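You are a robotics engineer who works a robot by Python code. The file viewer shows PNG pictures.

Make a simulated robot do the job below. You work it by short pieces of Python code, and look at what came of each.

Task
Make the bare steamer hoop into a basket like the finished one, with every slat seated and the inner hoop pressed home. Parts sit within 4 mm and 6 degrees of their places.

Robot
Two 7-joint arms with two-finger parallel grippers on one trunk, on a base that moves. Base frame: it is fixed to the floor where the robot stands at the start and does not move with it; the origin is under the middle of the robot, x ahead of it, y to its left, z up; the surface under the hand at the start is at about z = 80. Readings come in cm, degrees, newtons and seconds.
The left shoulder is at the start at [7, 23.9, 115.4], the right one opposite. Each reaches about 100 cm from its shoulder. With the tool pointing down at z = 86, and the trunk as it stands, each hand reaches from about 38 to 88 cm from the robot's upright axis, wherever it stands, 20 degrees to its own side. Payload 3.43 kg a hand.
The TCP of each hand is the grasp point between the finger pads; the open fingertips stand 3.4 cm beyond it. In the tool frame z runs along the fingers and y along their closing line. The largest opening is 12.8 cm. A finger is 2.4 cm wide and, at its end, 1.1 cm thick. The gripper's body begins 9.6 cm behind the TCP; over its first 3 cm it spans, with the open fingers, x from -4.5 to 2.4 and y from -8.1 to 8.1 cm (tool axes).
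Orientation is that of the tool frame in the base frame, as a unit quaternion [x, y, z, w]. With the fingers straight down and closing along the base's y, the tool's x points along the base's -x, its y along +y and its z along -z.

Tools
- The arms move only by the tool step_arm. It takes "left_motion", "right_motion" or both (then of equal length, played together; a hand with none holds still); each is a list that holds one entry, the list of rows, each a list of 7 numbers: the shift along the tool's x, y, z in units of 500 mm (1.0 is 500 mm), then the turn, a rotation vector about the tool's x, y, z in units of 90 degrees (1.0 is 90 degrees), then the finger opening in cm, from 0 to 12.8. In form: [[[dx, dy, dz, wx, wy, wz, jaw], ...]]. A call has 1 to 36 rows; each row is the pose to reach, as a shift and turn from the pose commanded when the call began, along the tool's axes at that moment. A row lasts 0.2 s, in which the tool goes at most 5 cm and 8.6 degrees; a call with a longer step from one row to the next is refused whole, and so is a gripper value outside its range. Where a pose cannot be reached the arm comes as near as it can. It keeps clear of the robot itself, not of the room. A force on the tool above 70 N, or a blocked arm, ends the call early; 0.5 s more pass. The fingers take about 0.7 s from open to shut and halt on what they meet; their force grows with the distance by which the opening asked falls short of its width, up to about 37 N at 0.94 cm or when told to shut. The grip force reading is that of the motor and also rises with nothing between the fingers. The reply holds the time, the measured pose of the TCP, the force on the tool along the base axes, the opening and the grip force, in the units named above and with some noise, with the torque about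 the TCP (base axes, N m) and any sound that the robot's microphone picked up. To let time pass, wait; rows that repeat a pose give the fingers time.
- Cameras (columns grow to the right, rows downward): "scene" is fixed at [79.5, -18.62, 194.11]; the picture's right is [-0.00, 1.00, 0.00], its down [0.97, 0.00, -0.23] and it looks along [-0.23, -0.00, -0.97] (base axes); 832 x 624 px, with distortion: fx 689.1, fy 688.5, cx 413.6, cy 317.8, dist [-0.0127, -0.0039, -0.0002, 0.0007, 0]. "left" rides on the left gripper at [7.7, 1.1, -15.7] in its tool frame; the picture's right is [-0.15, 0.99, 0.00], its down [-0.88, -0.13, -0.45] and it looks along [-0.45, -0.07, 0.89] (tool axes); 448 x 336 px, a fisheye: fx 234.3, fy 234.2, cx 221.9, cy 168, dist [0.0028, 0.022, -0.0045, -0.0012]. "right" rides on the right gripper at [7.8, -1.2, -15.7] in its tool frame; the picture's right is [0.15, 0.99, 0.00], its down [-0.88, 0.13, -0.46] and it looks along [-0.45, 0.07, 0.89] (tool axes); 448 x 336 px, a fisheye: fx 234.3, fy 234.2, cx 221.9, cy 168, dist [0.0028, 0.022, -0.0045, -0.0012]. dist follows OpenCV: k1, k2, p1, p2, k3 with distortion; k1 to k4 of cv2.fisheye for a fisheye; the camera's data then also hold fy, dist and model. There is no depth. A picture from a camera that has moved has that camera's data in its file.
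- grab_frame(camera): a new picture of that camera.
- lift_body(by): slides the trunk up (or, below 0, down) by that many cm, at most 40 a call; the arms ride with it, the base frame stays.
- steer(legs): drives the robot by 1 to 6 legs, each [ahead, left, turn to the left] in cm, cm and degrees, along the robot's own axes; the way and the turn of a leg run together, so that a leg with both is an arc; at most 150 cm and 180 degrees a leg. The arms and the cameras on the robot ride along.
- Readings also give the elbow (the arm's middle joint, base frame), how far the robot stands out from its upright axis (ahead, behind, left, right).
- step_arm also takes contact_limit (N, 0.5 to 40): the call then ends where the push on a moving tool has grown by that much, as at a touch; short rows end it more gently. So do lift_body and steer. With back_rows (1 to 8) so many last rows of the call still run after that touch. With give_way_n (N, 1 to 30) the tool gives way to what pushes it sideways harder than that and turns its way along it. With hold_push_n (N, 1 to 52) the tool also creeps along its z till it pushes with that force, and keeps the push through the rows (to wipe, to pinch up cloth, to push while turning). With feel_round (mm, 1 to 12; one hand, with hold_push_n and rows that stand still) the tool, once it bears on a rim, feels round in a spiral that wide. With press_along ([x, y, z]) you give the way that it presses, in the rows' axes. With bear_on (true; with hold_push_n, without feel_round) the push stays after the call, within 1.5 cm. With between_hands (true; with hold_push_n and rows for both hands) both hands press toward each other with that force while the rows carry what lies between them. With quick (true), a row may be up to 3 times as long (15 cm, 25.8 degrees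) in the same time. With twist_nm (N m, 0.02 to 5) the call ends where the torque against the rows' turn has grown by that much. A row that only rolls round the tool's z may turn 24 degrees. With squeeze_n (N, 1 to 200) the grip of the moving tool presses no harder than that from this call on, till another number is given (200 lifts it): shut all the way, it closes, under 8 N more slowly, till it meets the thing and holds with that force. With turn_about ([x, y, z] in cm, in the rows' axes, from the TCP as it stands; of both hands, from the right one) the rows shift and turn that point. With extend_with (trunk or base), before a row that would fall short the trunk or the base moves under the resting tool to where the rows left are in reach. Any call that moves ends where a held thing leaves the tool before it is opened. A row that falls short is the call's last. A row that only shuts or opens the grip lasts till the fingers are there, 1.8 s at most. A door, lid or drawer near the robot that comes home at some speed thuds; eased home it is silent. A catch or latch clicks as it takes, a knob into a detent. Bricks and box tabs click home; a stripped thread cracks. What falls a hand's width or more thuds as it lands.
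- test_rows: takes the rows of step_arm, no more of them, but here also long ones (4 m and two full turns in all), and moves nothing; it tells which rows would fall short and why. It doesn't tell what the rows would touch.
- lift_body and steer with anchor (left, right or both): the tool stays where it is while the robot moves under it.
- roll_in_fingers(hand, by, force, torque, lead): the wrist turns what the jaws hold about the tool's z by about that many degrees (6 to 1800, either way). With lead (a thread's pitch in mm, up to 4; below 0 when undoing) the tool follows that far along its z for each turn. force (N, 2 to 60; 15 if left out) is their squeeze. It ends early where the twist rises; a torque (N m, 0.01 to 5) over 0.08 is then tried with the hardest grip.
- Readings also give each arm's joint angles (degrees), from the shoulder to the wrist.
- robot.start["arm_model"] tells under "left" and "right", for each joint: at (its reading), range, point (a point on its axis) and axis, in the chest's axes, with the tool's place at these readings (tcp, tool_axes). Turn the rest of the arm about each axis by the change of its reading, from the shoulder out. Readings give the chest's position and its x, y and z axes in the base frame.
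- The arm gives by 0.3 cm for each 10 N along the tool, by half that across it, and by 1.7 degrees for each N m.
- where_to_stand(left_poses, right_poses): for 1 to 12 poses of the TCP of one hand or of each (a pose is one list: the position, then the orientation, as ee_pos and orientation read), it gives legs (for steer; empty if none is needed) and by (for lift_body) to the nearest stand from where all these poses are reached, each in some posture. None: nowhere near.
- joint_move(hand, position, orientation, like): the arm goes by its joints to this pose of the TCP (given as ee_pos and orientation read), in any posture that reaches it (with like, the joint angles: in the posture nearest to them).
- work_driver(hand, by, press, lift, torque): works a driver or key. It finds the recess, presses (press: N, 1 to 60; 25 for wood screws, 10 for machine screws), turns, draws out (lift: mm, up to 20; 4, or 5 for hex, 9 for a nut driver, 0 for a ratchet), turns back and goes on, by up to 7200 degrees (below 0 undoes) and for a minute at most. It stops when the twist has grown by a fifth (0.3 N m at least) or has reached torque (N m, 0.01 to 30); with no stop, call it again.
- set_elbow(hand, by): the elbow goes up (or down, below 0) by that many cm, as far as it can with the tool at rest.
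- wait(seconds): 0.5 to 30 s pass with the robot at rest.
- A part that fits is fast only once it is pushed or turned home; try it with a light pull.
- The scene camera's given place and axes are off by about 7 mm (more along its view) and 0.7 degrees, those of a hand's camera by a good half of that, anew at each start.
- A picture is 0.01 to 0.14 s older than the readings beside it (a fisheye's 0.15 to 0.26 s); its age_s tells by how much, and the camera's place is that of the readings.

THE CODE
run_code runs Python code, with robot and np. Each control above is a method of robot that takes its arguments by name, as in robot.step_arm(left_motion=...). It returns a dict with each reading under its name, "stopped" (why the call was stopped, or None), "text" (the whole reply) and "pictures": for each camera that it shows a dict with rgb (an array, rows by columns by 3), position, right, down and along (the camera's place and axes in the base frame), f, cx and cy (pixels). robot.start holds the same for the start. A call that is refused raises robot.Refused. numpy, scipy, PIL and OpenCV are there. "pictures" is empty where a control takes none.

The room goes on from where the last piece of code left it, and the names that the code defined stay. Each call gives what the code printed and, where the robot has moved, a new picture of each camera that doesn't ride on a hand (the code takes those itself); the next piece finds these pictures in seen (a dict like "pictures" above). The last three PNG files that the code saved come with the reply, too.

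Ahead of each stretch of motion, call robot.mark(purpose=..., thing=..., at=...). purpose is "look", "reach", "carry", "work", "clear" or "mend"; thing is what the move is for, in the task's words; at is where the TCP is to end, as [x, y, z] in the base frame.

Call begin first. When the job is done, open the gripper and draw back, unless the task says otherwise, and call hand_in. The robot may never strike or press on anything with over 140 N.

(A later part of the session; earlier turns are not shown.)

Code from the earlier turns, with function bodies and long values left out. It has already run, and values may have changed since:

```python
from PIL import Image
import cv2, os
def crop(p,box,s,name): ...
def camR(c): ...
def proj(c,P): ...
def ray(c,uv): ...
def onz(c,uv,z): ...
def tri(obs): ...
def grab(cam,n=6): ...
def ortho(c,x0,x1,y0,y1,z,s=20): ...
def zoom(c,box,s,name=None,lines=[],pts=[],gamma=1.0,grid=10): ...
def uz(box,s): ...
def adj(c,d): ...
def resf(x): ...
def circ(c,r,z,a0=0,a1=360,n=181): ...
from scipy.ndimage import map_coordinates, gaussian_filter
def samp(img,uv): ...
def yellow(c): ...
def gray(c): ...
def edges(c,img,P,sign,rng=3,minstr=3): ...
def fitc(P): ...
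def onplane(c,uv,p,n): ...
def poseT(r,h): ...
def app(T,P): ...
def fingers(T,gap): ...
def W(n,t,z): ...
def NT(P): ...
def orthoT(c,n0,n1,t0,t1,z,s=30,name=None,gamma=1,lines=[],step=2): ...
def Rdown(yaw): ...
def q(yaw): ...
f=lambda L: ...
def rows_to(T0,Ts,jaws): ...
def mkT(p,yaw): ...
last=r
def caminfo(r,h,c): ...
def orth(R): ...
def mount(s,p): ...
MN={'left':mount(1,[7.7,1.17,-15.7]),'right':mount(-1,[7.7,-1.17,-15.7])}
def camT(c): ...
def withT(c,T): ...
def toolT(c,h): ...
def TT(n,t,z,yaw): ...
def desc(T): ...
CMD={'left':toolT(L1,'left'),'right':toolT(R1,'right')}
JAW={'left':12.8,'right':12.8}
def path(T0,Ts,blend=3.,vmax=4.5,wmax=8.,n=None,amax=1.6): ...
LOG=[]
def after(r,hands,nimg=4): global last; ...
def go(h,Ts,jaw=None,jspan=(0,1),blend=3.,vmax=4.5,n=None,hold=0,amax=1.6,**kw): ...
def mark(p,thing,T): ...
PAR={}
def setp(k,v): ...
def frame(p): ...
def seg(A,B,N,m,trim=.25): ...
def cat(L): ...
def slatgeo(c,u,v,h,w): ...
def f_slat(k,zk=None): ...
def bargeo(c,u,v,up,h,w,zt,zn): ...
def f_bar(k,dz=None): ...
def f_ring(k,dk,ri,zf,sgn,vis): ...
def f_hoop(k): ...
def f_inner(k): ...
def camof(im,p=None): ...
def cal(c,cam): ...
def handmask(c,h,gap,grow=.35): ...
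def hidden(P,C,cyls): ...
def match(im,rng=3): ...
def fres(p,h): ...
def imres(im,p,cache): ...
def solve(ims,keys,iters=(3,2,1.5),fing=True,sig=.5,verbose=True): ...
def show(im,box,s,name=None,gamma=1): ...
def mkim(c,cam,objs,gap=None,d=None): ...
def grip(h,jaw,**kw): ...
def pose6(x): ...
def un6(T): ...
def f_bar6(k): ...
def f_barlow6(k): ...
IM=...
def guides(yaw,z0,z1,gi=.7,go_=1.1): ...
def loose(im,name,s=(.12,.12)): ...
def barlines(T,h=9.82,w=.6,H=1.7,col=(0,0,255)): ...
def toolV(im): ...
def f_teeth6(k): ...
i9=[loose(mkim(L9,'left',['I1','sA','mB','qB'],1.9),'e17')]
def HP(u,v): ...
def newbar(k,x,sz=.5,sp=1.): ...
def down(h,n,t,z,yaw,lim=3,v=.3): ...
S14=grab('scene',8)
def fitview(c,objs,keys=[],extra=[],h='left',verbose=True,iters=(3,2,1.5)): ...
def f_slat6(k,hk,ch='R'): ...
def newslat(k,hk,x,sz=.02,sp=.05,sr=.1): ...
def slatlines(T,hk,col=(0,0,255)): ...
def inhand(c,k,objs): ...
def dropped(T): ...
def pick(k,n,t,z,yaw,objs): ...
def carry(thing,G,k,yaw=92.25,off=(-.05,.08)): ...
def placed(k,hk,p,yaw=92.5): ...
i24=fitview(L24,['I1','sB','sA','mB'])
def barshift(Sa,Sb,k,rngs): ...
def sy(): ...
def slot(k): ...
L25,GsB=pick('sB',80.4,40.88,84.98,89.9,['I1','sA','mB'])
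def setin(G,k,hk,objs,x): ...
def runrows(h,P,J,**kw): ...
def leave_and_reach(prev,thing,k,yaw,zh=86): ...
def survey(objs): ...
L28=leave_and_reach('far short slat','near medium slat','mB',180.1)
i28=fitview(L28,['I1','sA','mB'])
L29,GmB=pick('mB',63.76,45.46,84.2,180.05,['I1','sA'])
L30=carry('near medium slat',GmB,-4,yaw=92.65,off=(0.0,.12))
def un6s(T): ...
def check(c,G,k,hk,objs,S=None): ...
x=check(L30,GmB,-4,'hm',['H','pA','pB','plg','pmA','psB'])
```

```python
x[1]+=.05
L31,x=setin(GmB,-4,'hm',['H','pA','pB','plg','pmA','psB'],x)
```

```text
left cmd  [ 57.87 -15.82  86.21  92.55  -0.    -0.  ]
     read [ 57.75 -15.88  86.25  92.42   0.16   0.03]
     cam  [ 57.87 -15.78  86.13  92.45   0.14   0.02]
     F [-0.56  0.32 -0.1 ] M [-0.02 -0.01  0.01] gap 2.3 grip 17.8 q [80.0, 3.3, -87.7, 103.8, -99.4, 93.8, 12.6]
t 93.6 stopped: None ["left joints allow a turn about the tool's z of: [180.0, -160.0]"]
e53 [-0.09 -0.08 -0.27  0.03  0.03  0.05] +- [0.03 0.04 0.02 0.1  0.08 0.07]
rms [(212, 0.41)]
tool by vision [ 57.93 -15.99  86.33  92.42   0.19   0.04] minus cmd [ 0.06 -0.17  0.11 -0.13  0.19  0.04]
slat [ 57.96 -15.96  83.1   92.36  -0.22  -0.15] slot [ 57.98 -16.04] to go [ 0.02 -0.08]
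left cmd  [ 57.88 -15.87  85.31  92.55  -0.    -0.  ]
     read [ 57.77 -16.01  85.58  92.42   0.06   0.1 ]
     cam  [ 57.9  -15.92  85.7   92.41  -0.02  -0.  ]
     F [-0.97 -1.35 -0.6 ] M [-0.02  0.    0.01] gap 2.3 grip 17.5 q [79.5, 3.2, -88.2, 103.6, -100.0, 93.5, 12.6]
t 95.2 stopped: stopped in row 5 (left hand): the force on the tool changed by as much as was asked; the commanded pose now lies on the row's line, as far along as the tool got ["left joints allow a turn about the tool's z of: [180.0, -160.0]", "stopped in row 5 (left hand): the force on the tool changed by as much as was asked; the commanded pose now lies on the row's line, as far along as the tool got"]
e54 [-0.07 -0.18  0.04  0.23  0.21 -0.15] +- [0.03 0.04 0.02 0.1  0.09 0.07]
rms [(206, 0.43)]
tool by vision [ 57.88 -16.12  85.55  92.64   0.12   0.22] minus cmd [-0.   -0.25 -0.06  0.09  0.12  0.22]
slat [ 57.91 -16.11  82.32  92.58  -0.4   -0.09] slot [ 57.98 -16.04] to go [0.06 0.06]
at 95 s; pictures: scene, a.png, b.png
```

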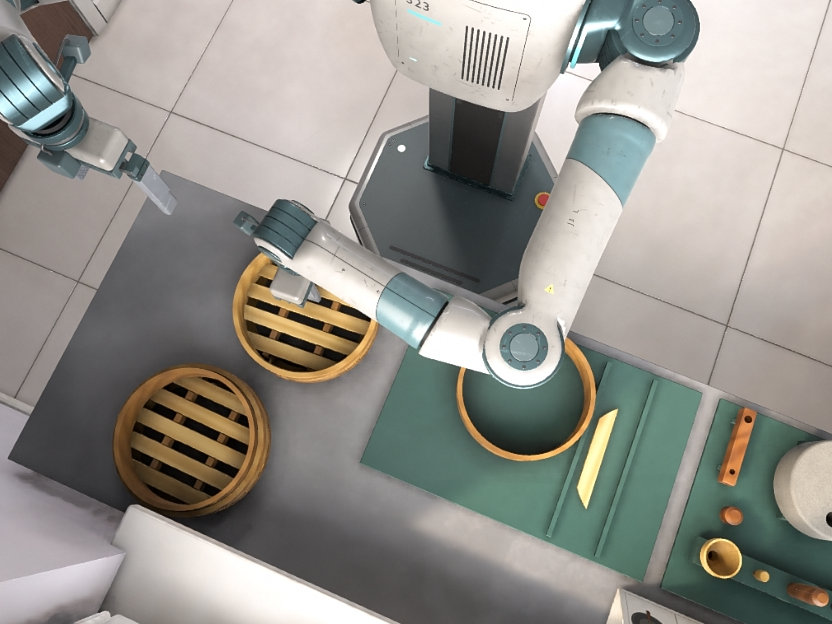

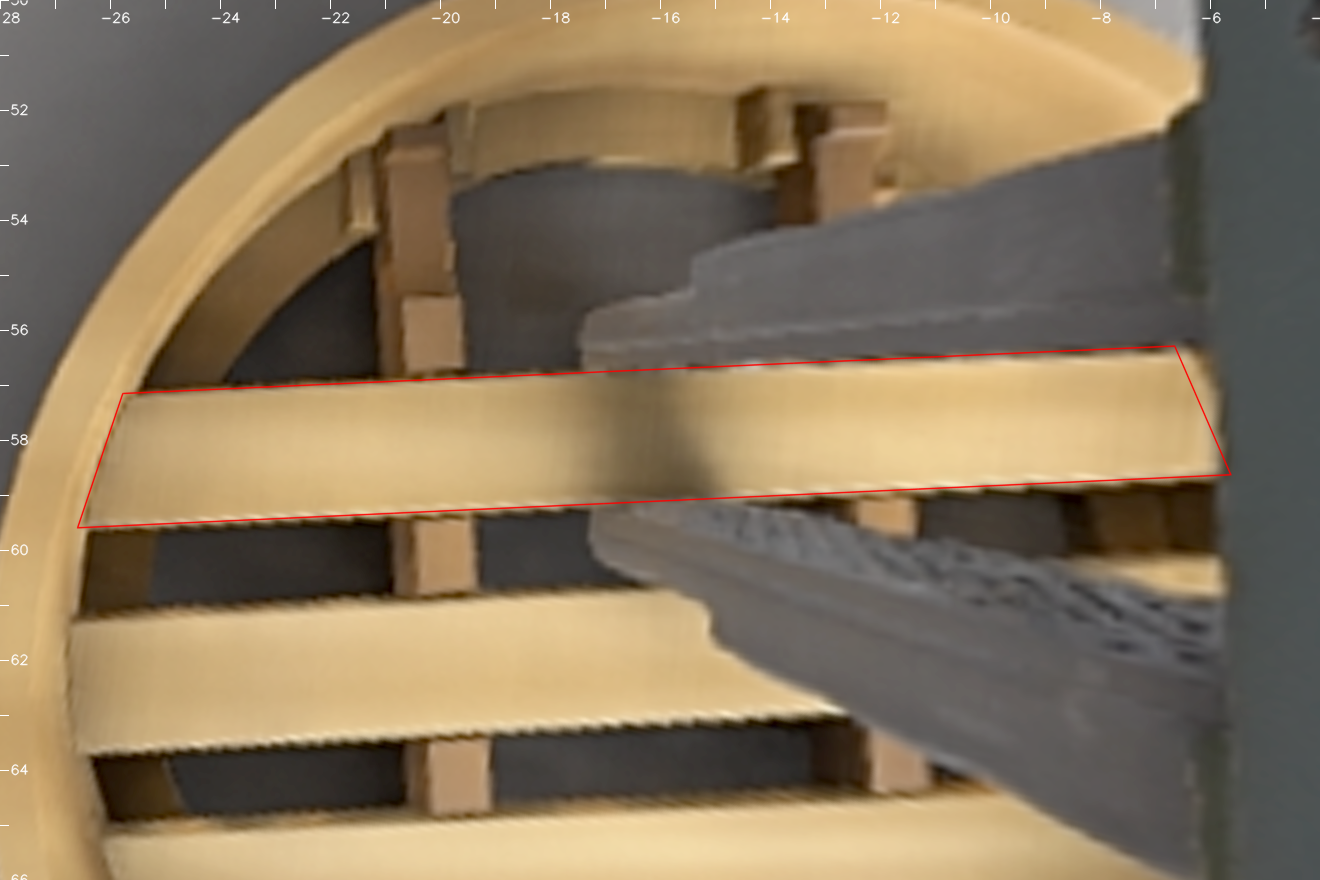

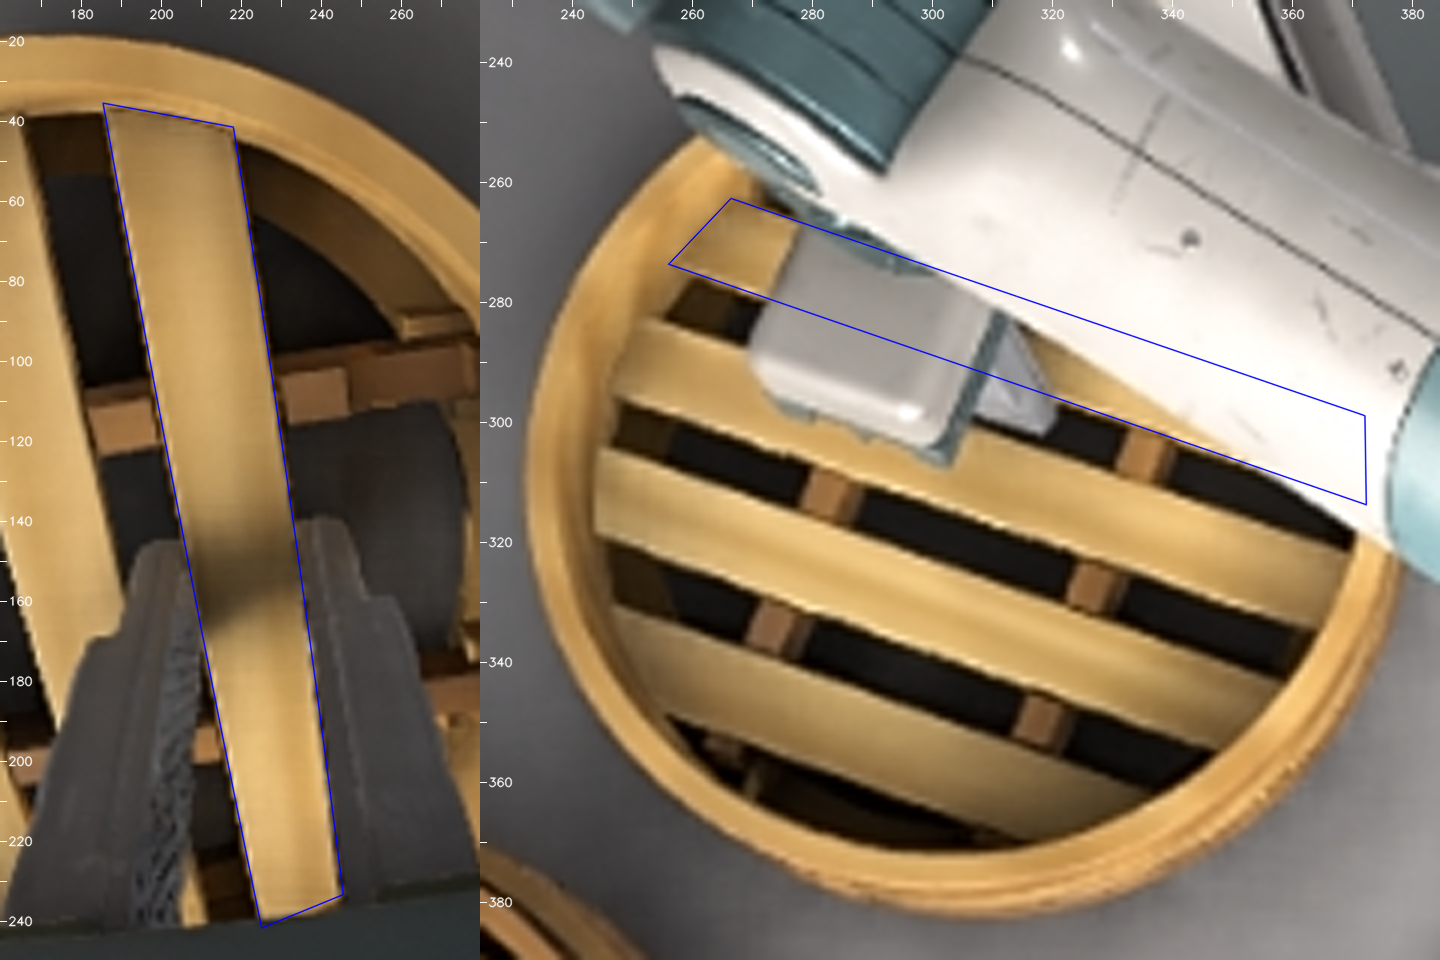

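```python
placed('pmB','hm',x[:2],x[3]+180)
a=[orthoT(camof(im),57,76,31,39,81.3,60,gamma=.7,step=1) for im in(i24,i28,i9[0])]
Image.fromarray(np.hstack(a)).save('a.png')
for im in(i24,i28,i9[0],IM[0]):
    ts=np.arange(32.8,36,.1); c=camof(im)
    g=[samp(c['rgb'][...,1].astype(float),proj(c,np.array([W(n,t,81.3) for n in np.linspace(65.5,67.5,9)]))).mean() for t in ts]
    print(np.round(g).astype(int))
print(ts)
```

```text
[ 59  59  59  58  57  57  58  74  94  99 100 102 104 106 104  78  65  66  67  67  68  69  68  67  65  67 111 180 198 201 205 207 210]
[ 62  60  60  60  60  61  63  74  92  95  94  94  94  94  85  66  51  50  54  63  66  67  69  71  73  74  71  92 152 188 193 195 198]
[ 98  98  99  99  99  98  99 106 119 125 126 126 126 128 121  93  70  74  86  89  88  88  88  87  85  83  81  85  91  85  78  74  73]
[169 149 126  96  68  52  52  73 101 115 117 117 117 117 113 106 101 101 101 101 100 100  99  96  95 110 156 213 240 245 246 248 250]
[32.8 32.9 33.  33.1 33.2 33.3 33.4 33.5 33.6 33.7 33.8 33.9 34.  34.1 34.2 34.3 34.4 34.5 34.6 34.7 34.8 34.9 35.  35.1 35.2 35.3 35.4 35.5 35.6
 35.7 35.8 35.9 36. ]
at 95 s; pictures: a.png
```

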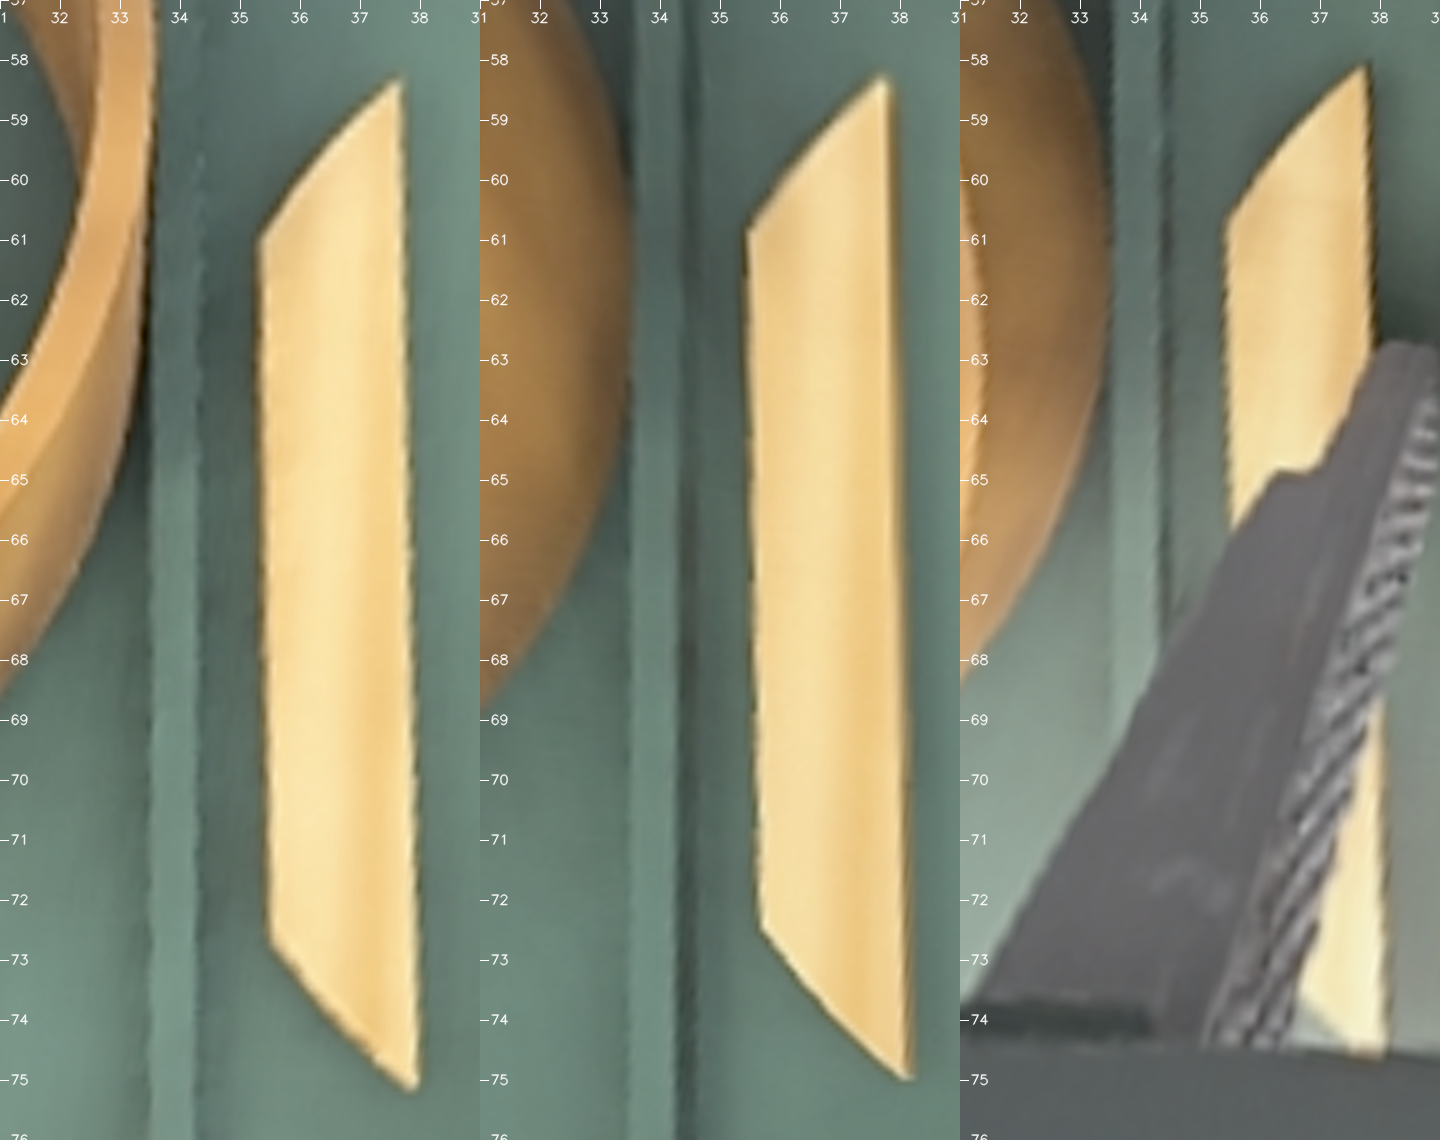

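```python
idx=[i for i,l in enumerate(LOG) if l['c']['gap']>2.6 and l['c']['gap']<2.95]
print(idx,[LOG[i]['c']['gap'] for i in idx])
rows=[np.hstack([zoom(LOG[j]['c'],(170,90,290,190),6.5,gamma=.7) for j in(i-1,i)]) for i in idx[1:]]
Image.fromarray(np.vstack(rows)).save('a.png')
cT=adj(withT(L28,MN['left']),PAR['cleft'])
ys=np.arange(-4,4,.005);zs=np.arange(4.2,-1.5,-.005);Z,Y=np.meshgrid(zs,ys,indexing='ij')
uv=proj(cT,np.stack([np.full_like(Z,1.2),Y,Z],-1)).astype(np.float32)
im=cv2.remap(L28['rgb'],uv[...,0],uv[...,1],cv2.INTER_CUBIC)
for y in(-2.76,-1.66,1.66,2.76): cv2.line(im,(int((y+4)*200),0),(int((y+4)*200),2000),(255,0,0))
for z in(3.4,2.6): cv2.line(im,(0,int((4.2-z)*200)),(2000,int((4.2-z)*200)),(255,0,0))
Image.fromarray(im).save('b.png')
```

```text
[20, 27, 34] [2.89, 2.83, 2.7]
at 95 s; pictures: a.png, b.png
```

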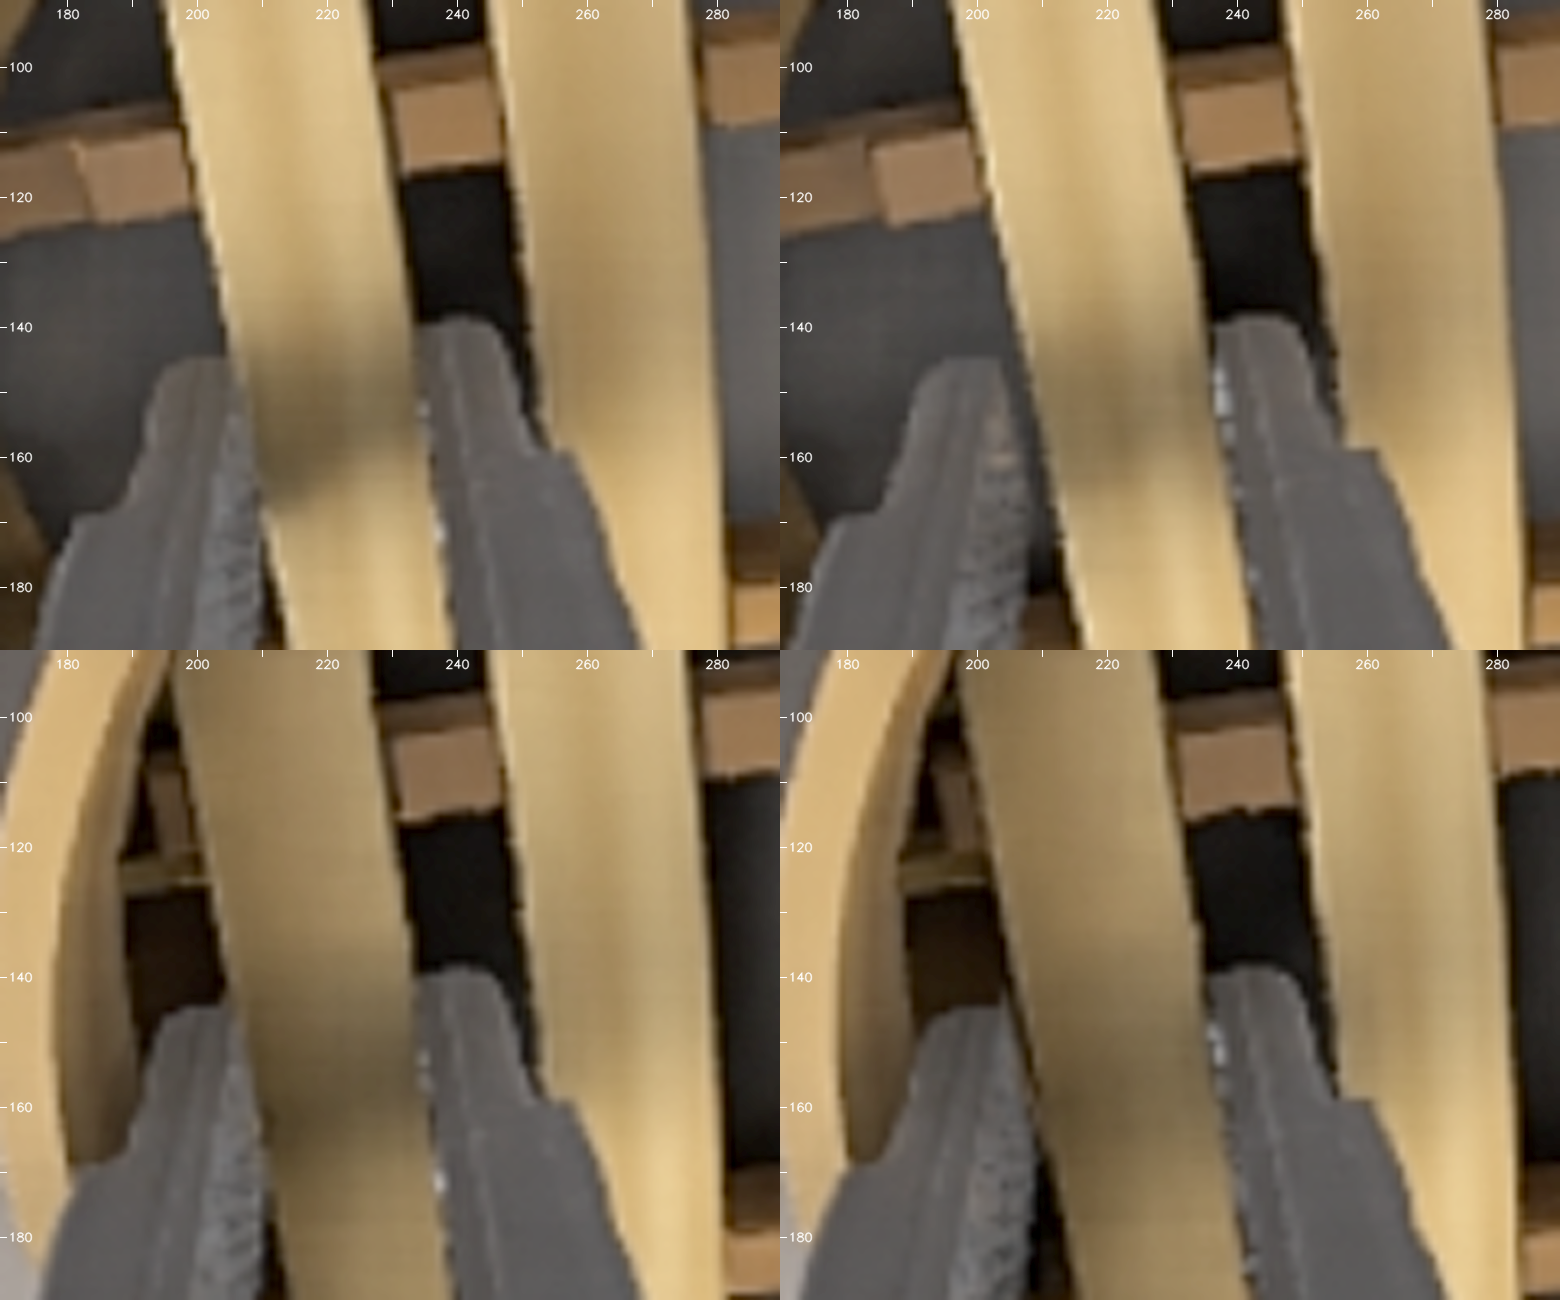

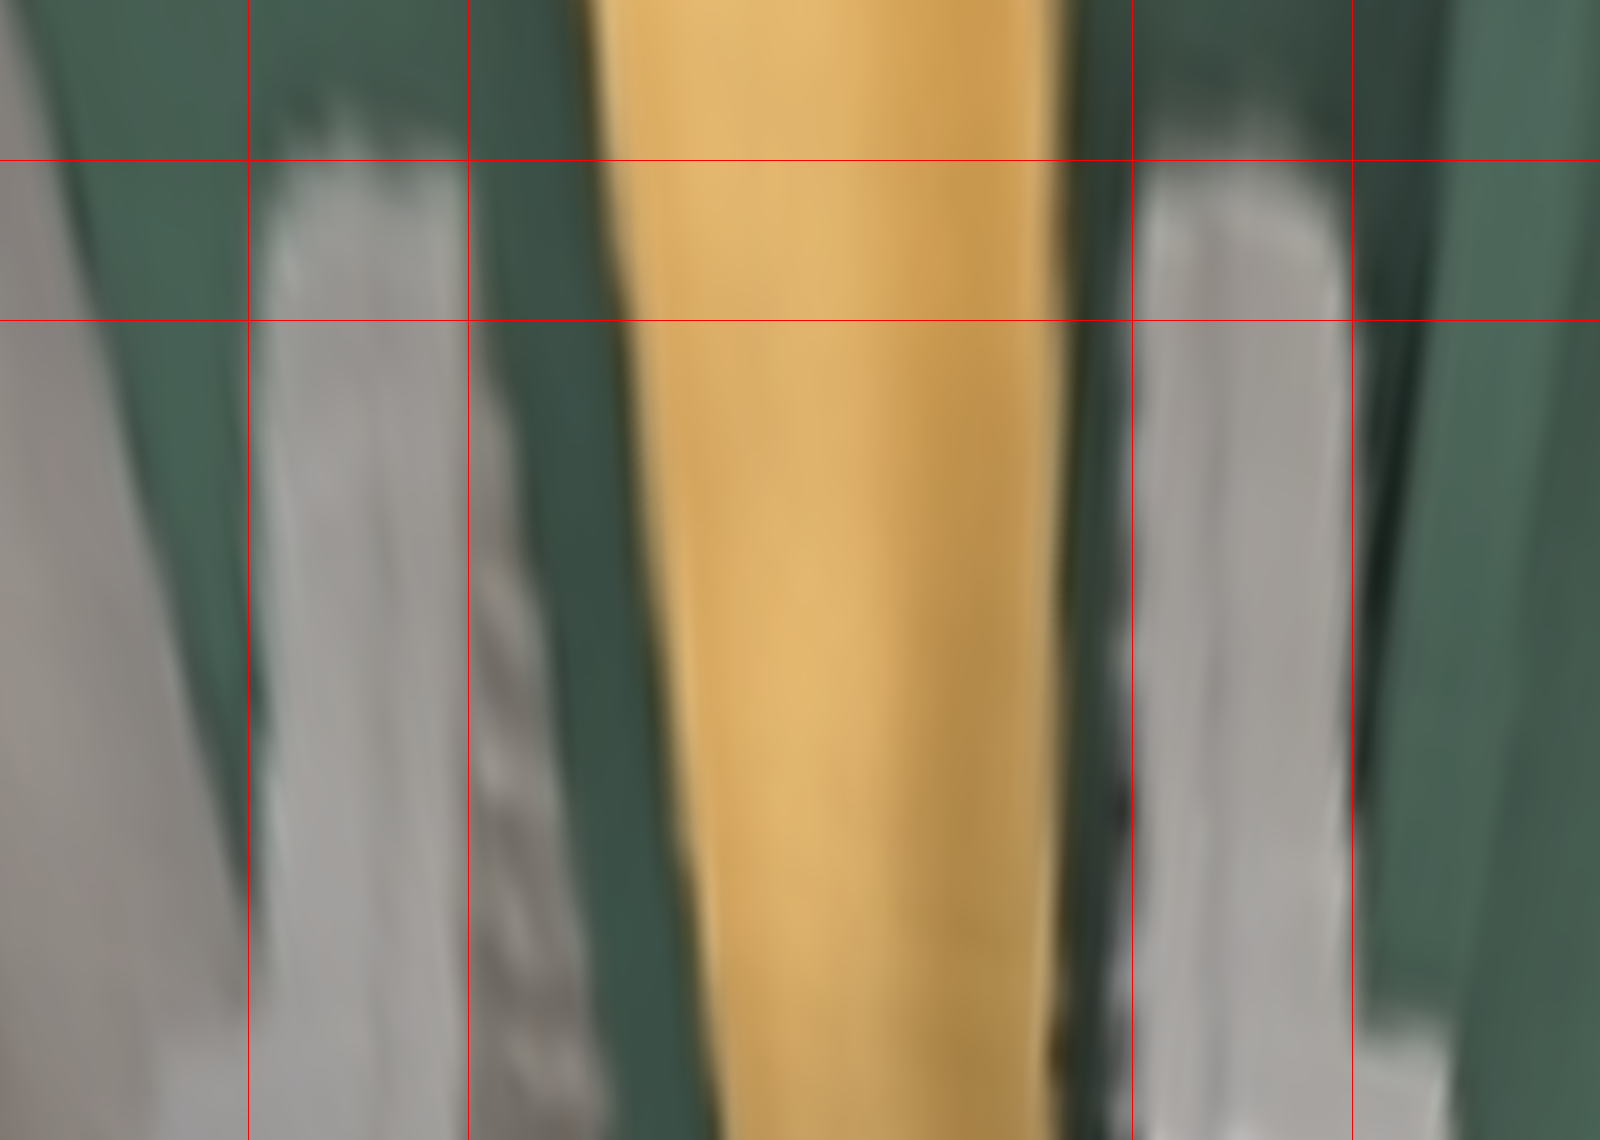

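```python
d=desc(CMD['left'])
mark('clear','near medium slat',TT(d[0],d[1],92.5,d[3])); L32=runrows('left',[CMD['left']]*2,[2.3,2.7])
def yedges(c,x,z=3.2):
    ys=np.arange(-10,10,.01); P=np.array([[xx,y,z] for y in ys for xx in(x-.3,x-.15,x,x+.15,x+.3)]); uv=proj(cT,P)
    g=map_coordinates(c['rgb'][...,0].astype(float),[uv[:,1],uv[:,0]],order=3).reshape(len(ys),-1).mean(1)
    dg=np.abs(np.gradient(gaussian_filter(g,5)))
    from scipy.signal import find_peaks
    return ys[find_peaks(dg,height=2,distance=40)[0]]
for i in idx+[len(LOG)-1]:
    for j in(i-1,i): print(j,LOG[j]['c']['gap'],yedges(LOG[j]['c'],2.3))
Image.fromarray(np.hstack([zoom(c,(150,80,280,200),6,gamma=.7) for c in(L31,L32)])).save('a.png')
```

```text
left cmd  [ 57.88 -15.87  85.61  92.55  -0.    -0.  ]
     read [ 57.8  -15.99  85.59  92.42   0.1   -0.06]
     cam  [ 57.88 -15.95  85.63  92.4    0.01  -0.03]
     F [ 0.24 -0.87  0.5 ] M [ 0.03  0.   -0.01] gap 2.68 grip 0.0 q [79.6, 3.1, -88.2, 103.5, -100.0, 93.6, 12.5]
t 96.2 stopped: None ["left joints allow a turn about the tool's z of: [180.0, -160.0]"]
19 2.3 [-1.26  1.16  8.36]
20 2.89 [-1.22  1.17  8.45]
26 2.3 [-9.17 -8.18 -1.25  1.18  2.75  5.16]
27 2.83 [-9.15 -8.16 -1.11  1.32  2.91  5.42]
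33 2.32 [-4.47 -3.42 -2.53 -1.25  1.2   2.75  5.16  6.68  9.2 ]
34 2.7 [-4.47 -3.42 -2.52 -1.15  1.28  2.9   5.36  6.82  9.3 ]
40 2.3 [-9.21 -6.83 -5.24 -2.83 -1.26  1.17  4.89  8.45]
41 2.68 [-9.42 -7.03 -5.39 -2.98 -1.34  1.07  4.9   8.46]
at 96 s; pictures: scene, a.png
```

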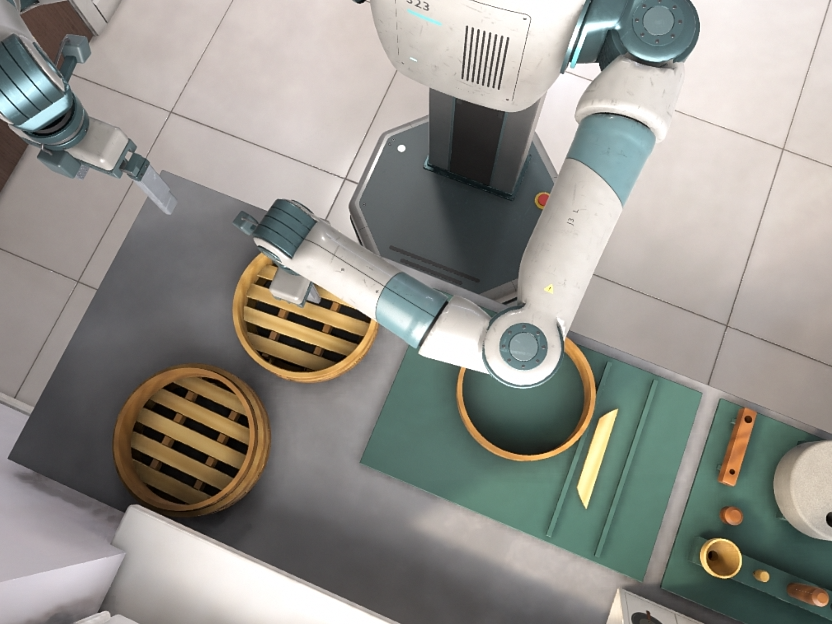

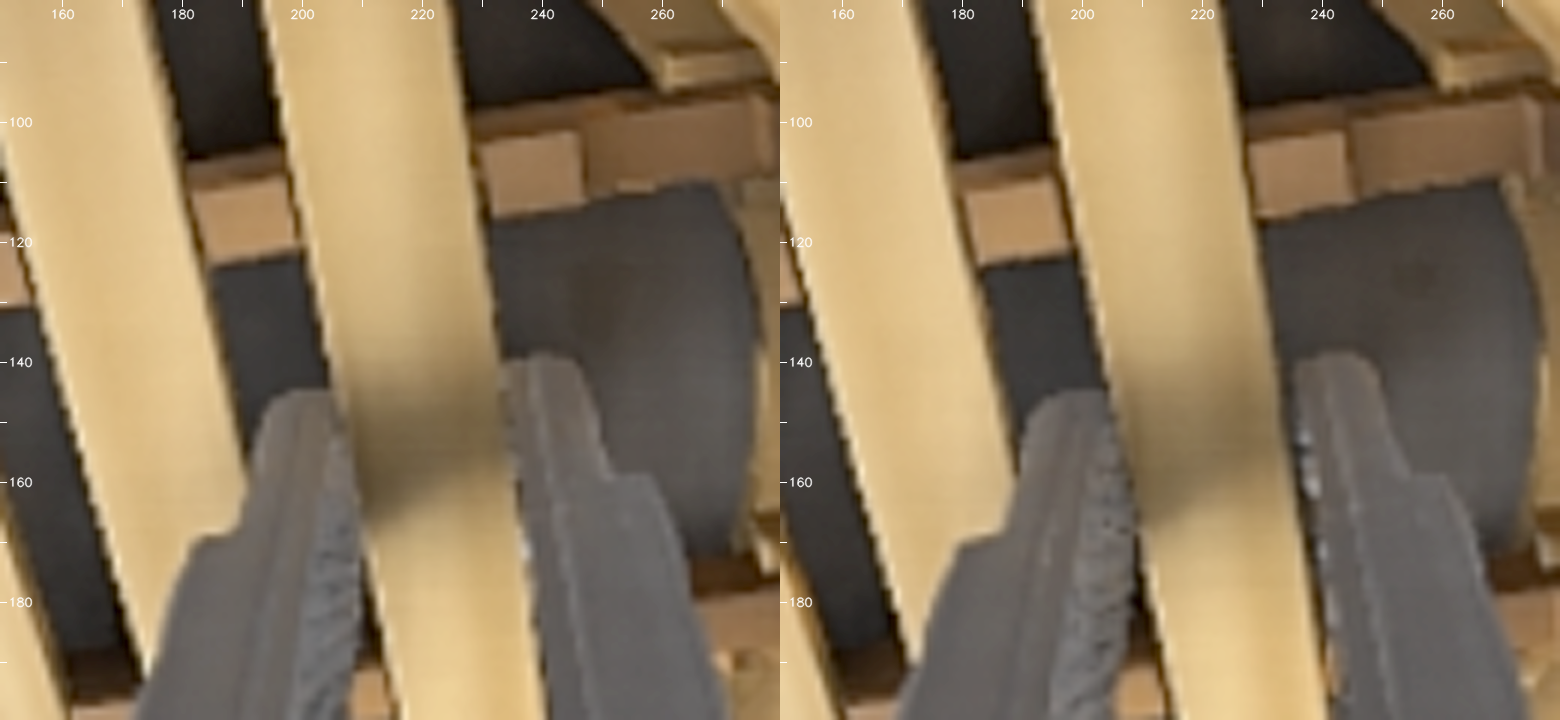

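```python
print([yedges(LOG[39]['c'],2.3,3.95),yedges(LOG[40]['c'],2.3,3.2)])
d=desc(CMD['left'])
mark('reach','near short slat',TT(58.15,37.15,84.3,180.8))
P0=[TT(d[0],d[1],d[2]+z,d[3]) for z in(.2,.6)]
P=P0+path(P0[-1],[TT(d[0],d[1],93,d[3]),TT(58.15,37.15,93,180.8),TT(58.15,37.15,86,180.8)],2.2,amax=1.2); P+=[P[-1]]
L33=runrows('left',P,list(np.interp(np.arange(len(P))/len(P),[.4,.42],[2.7,2.15])))
i33=fitview(L33,['I1','sA'])
show(i33,(0,0,448,260),3.5,'a.png')
for k in('plg','pmA','psB','pmB'): PAR[k][0]+=.13
S33=survey(['plg','pmA','psB','pmB'])
```

```text
[array([-9.18, -6.77, -5.19, -2.78, -1.35,  1.2 ,  4.94,  8.5 ]), array([-9.21, -6.83, -5.24, -2.83, -1.26,  1.17,  4.89,  8.45])]
left cmd  [ 58.15  37.15  86.   180.8   -0.    -0.  ]
     read [ 58.3   37.04  85.98 180.72  -0.    -0.  ]
     cam  [ 58.28  37.28  86.14 180.71  -0.05  -0.03]
     F [-1.    0.35 -0.3 ] M [ 0.02 -0.01 -0.06] gap 2.09 grip 0.0 q [71.5, 74.1, -77.8, 120.7, -97.4, 87.5, 47.2]
t 101.6 stopped: None ["left joints allow a turn about the tool's z of: [220.0, -120.0]"]
e55 [ 0.03 -0.1   0.03 -0.1   0.   -0.01] +- [0.02 0.03 0.03 0.08 0.07 0.06]
rms [(124, 0.14)]
tool by vision [ 58.32  37.25  86.08 180.72   0.05  -0.04] minus cmd [ 0.17  0.1   0.08 -0.08  0.05 -0.04]
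H [ 62.03 -15.78] +- [0.02 0.02]
plg [ 62.07 -15.9   82.37  92.64   0.     0.  ] +- [0.01 0.01 0.03 0.13 0.05 0.1 ]
pmA [ 66.07 -15.69  82.37  92.85  -0.     0.  ] +- [0.01 0.01 0.03 0.14 0.05 0.1 ]
psB [ 70.04 -15.48  82.37  92.72   0.     0.  ] +- [0.01 0.01 0.03 0.2  0.05 0.1 ]
pmB [ 58.03 -16.11  82.37 272.99   0.    -0.01] +- [0.02 0.01 0.03 0.16 0.05 0.1 ]
rms [(248, 0.18)]
bars [(np.float64(-0.04), np.float64(0.6)), (np.float64(-0.12), np.float64(0.3))]
at 102 s; pictures: scene, a.png, b.png
```

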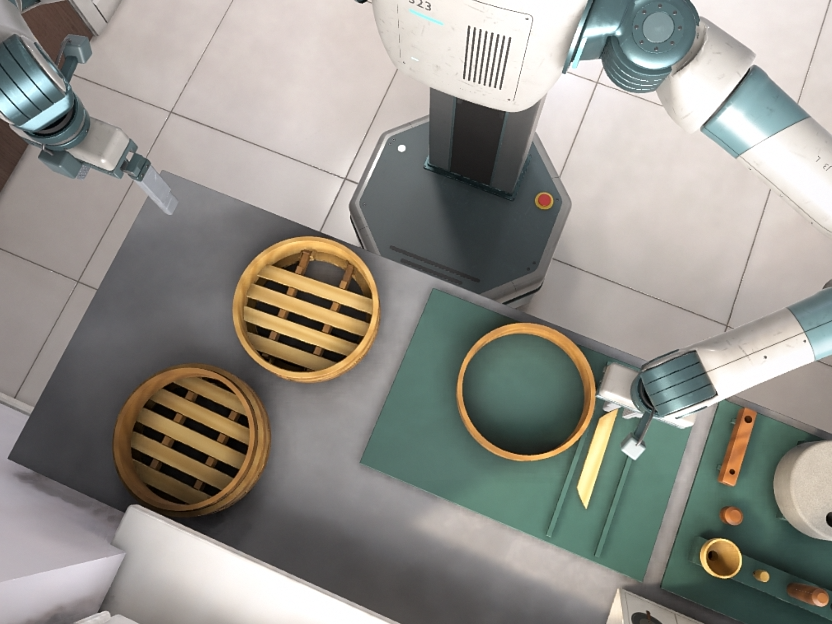

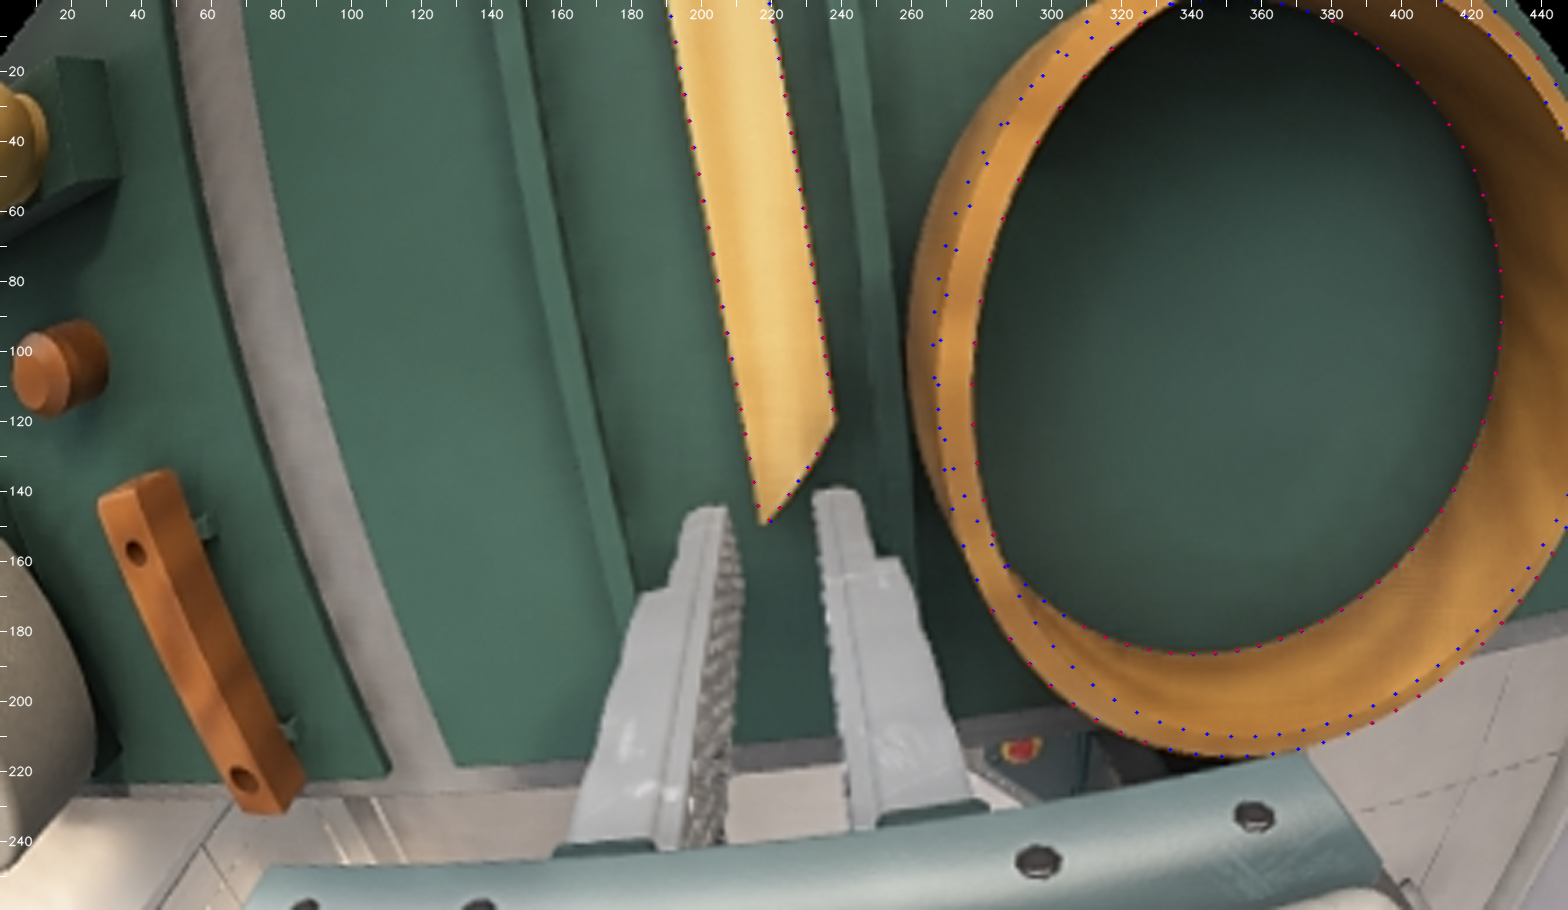

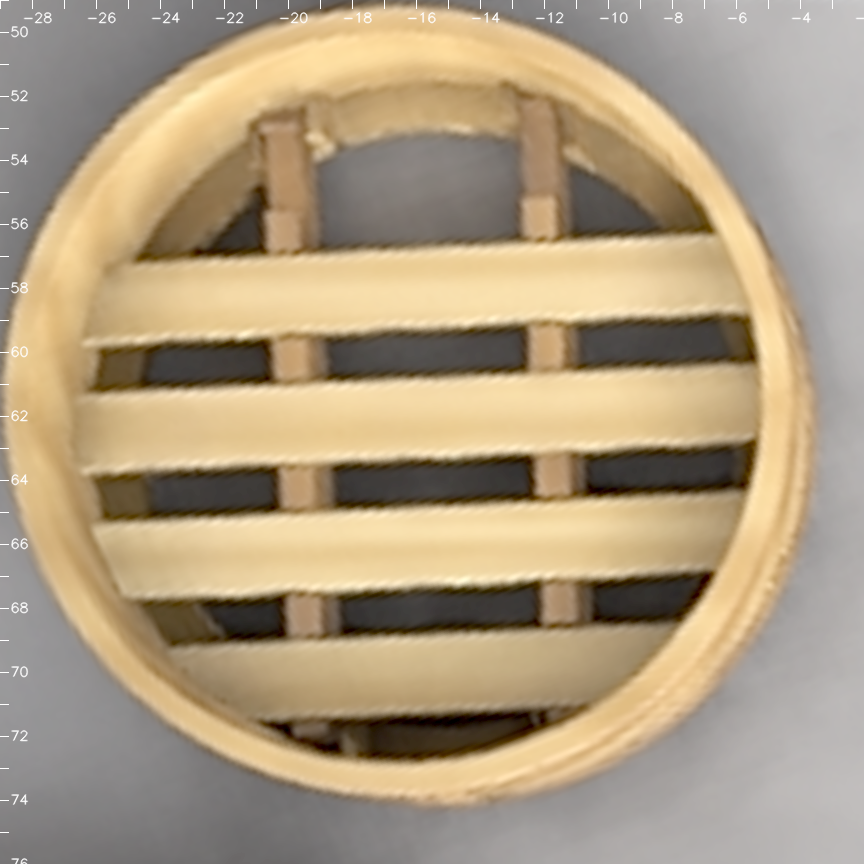

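```python
L34=down('left',58.02,37.08,84.28,180.8,lim=2.5,v=.45)
i34=fitview(L34,['I1','sA'],verbose=False)
assert desc(toolV(i34))[2]<84.55
mark('work','near short slat',TT(58.02,38.3,84.3,180.8))
L35=grip('left',0,squeeze_n=6)
Image.fromarray(np.hstack([zoom(c,(130,0,300,200),4.5) for c in(L34,L35)])).save('a.png')
S35=grab('scene',6); setp('sA0',PAR['sA'])
orthoT(cal(S35,'S'),54,78,31,45,81.05,40,'b.png');
```

```text
left cmd  [ 58.02  37.08  84.28 180.8   -0.    -0.  ]
     read [ 58.01  37.06  84.34 180.72  -0.    -0.  ]
     cam  [ 58.05  37.16  84.23 180.68  -0.1    0.01]
     F [ 0.45 -0.04  0.  ] M [ 0.01 -0.04 -0.04] gap 2.09 grip 0.0 q [71.7, 74.1, -81.0, 120.7, -98.9, 84.9, 47.5]
t 103.3 stopped: None ["left joints allow a turn about the tool's z of: [220.0, -120.0]"]
tool by vision [ 58.1   37.07  84.39 180.72   0.02   0.02] minus cmd [ 0.08 -0.01  0.11 -0.08  0.02  0.02]
left cmd  [ 58.02  37.08  84.28 180.8   -0.    -0.  ]
     read [ 58.01  37.03  84.36 180.61   0.13  -0.09]
     cam  [ 58.03  37.2   84.27 180.6    0.14   0.02]
     F [ 0.82  0.11 -0.2 ] M [-0.01  0.04 -0.04] gap 0.27 grip 3.9 q [71.7, 74.0, -81.0, 120.6, -98.8, 85.0, 47.4]
t 104.4 stopped: None ["left joints allow a turn about the tool's z of: [220.0, -120.0]"]
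at 104 s; pictures: scene, a.png, b.png
```

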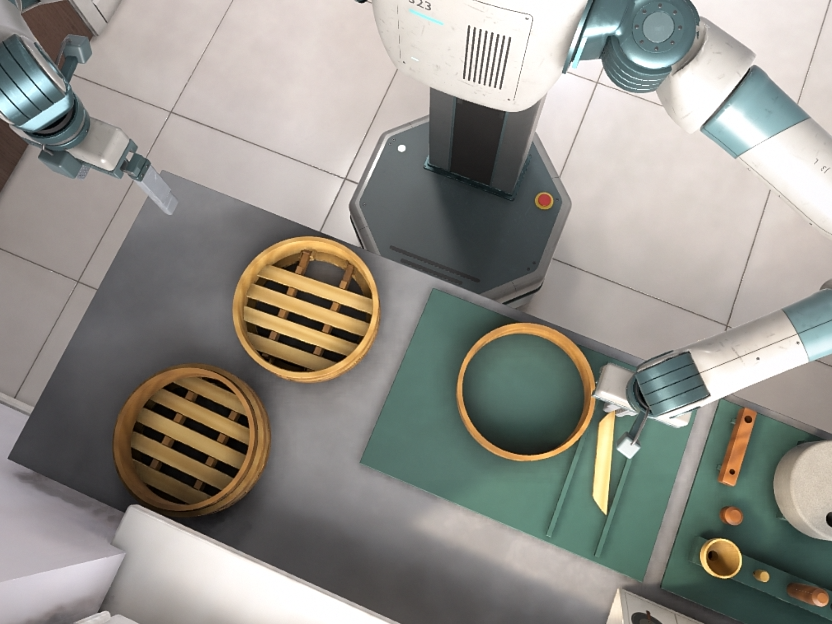

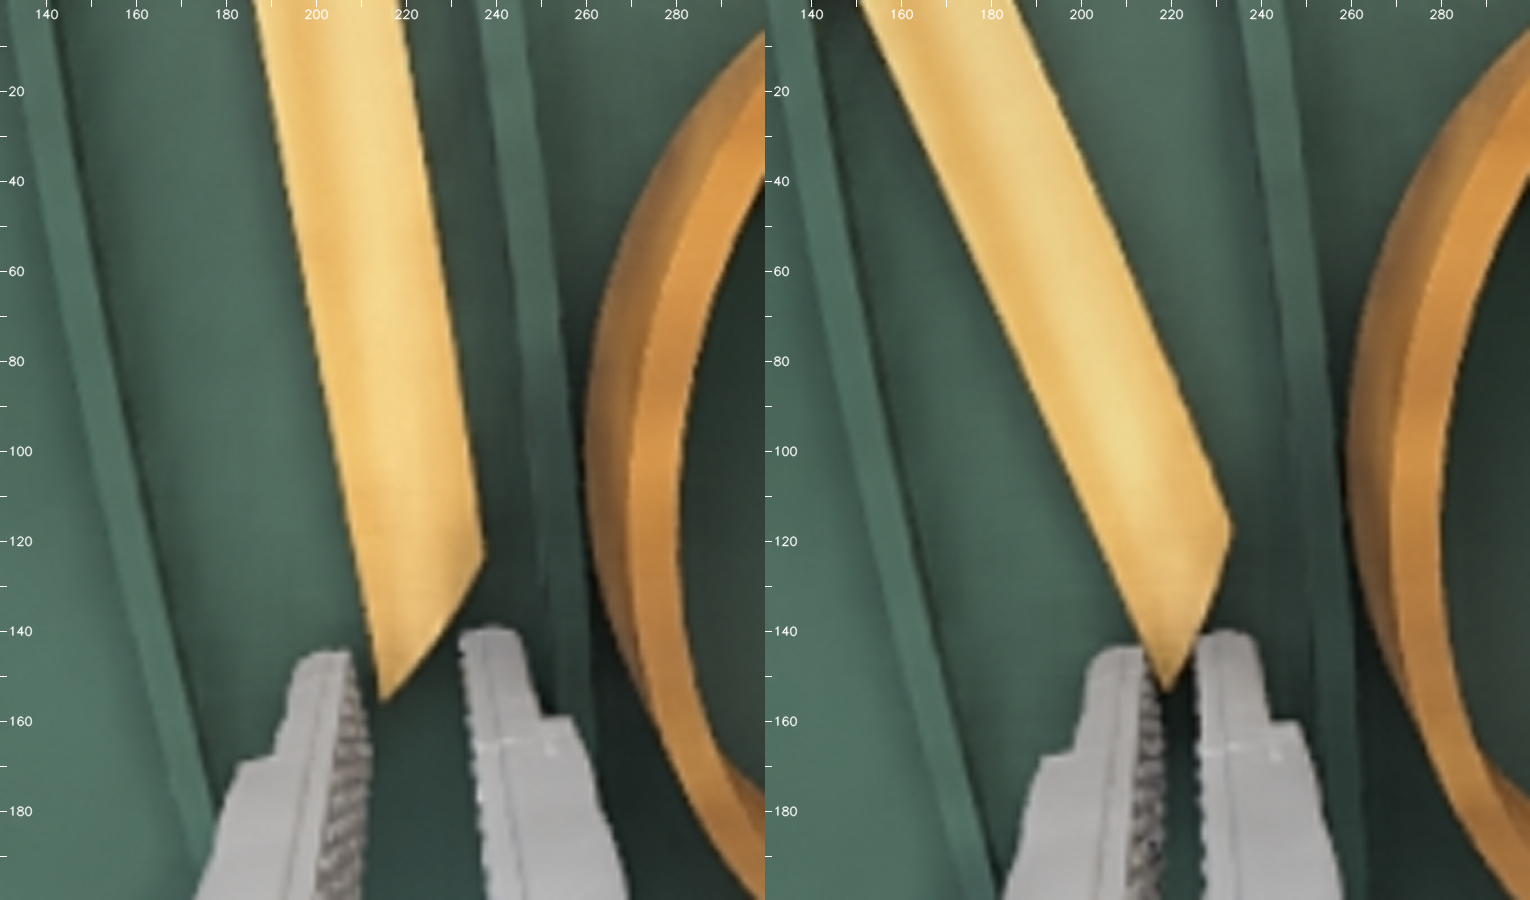

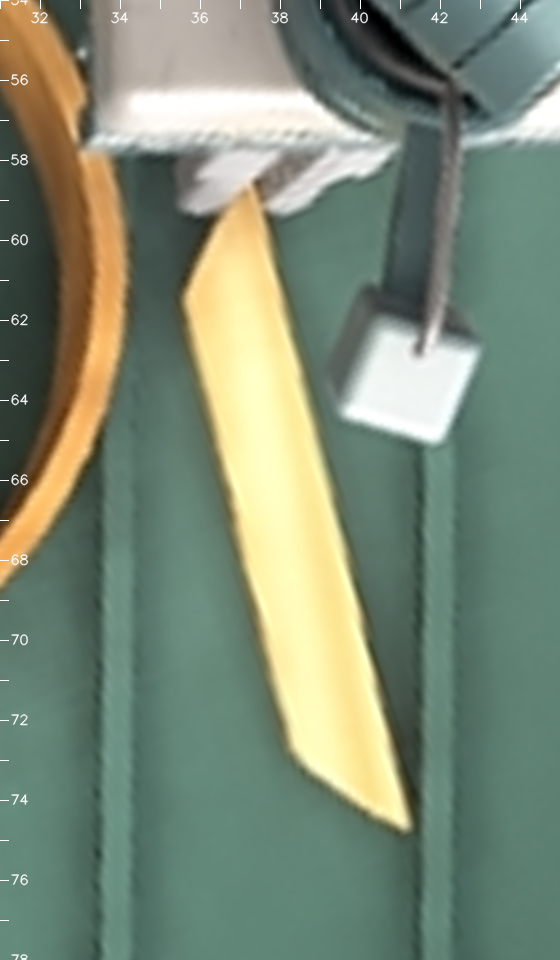

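```python
S36=grab('scene',6);L36=grab('left',4)
orthoT(cal(S36,'S'),54,78,31,45,81.05,40,'b.png');zoom(L36,(130,0,300,200),4.5,'a.png')
setp('sA',[66.9,38.1,13.6]); im=mkim(S36,'S',['sA']); solve([im],['sA'],fing=False,iters=(6,4,2,1.5))
```

```text
sA [66.86 38.11 13.61] +- [0.04 0.02 0.17]
rms [(61, 0.13)]
at 104 s; pictures: b.png, a.png
```

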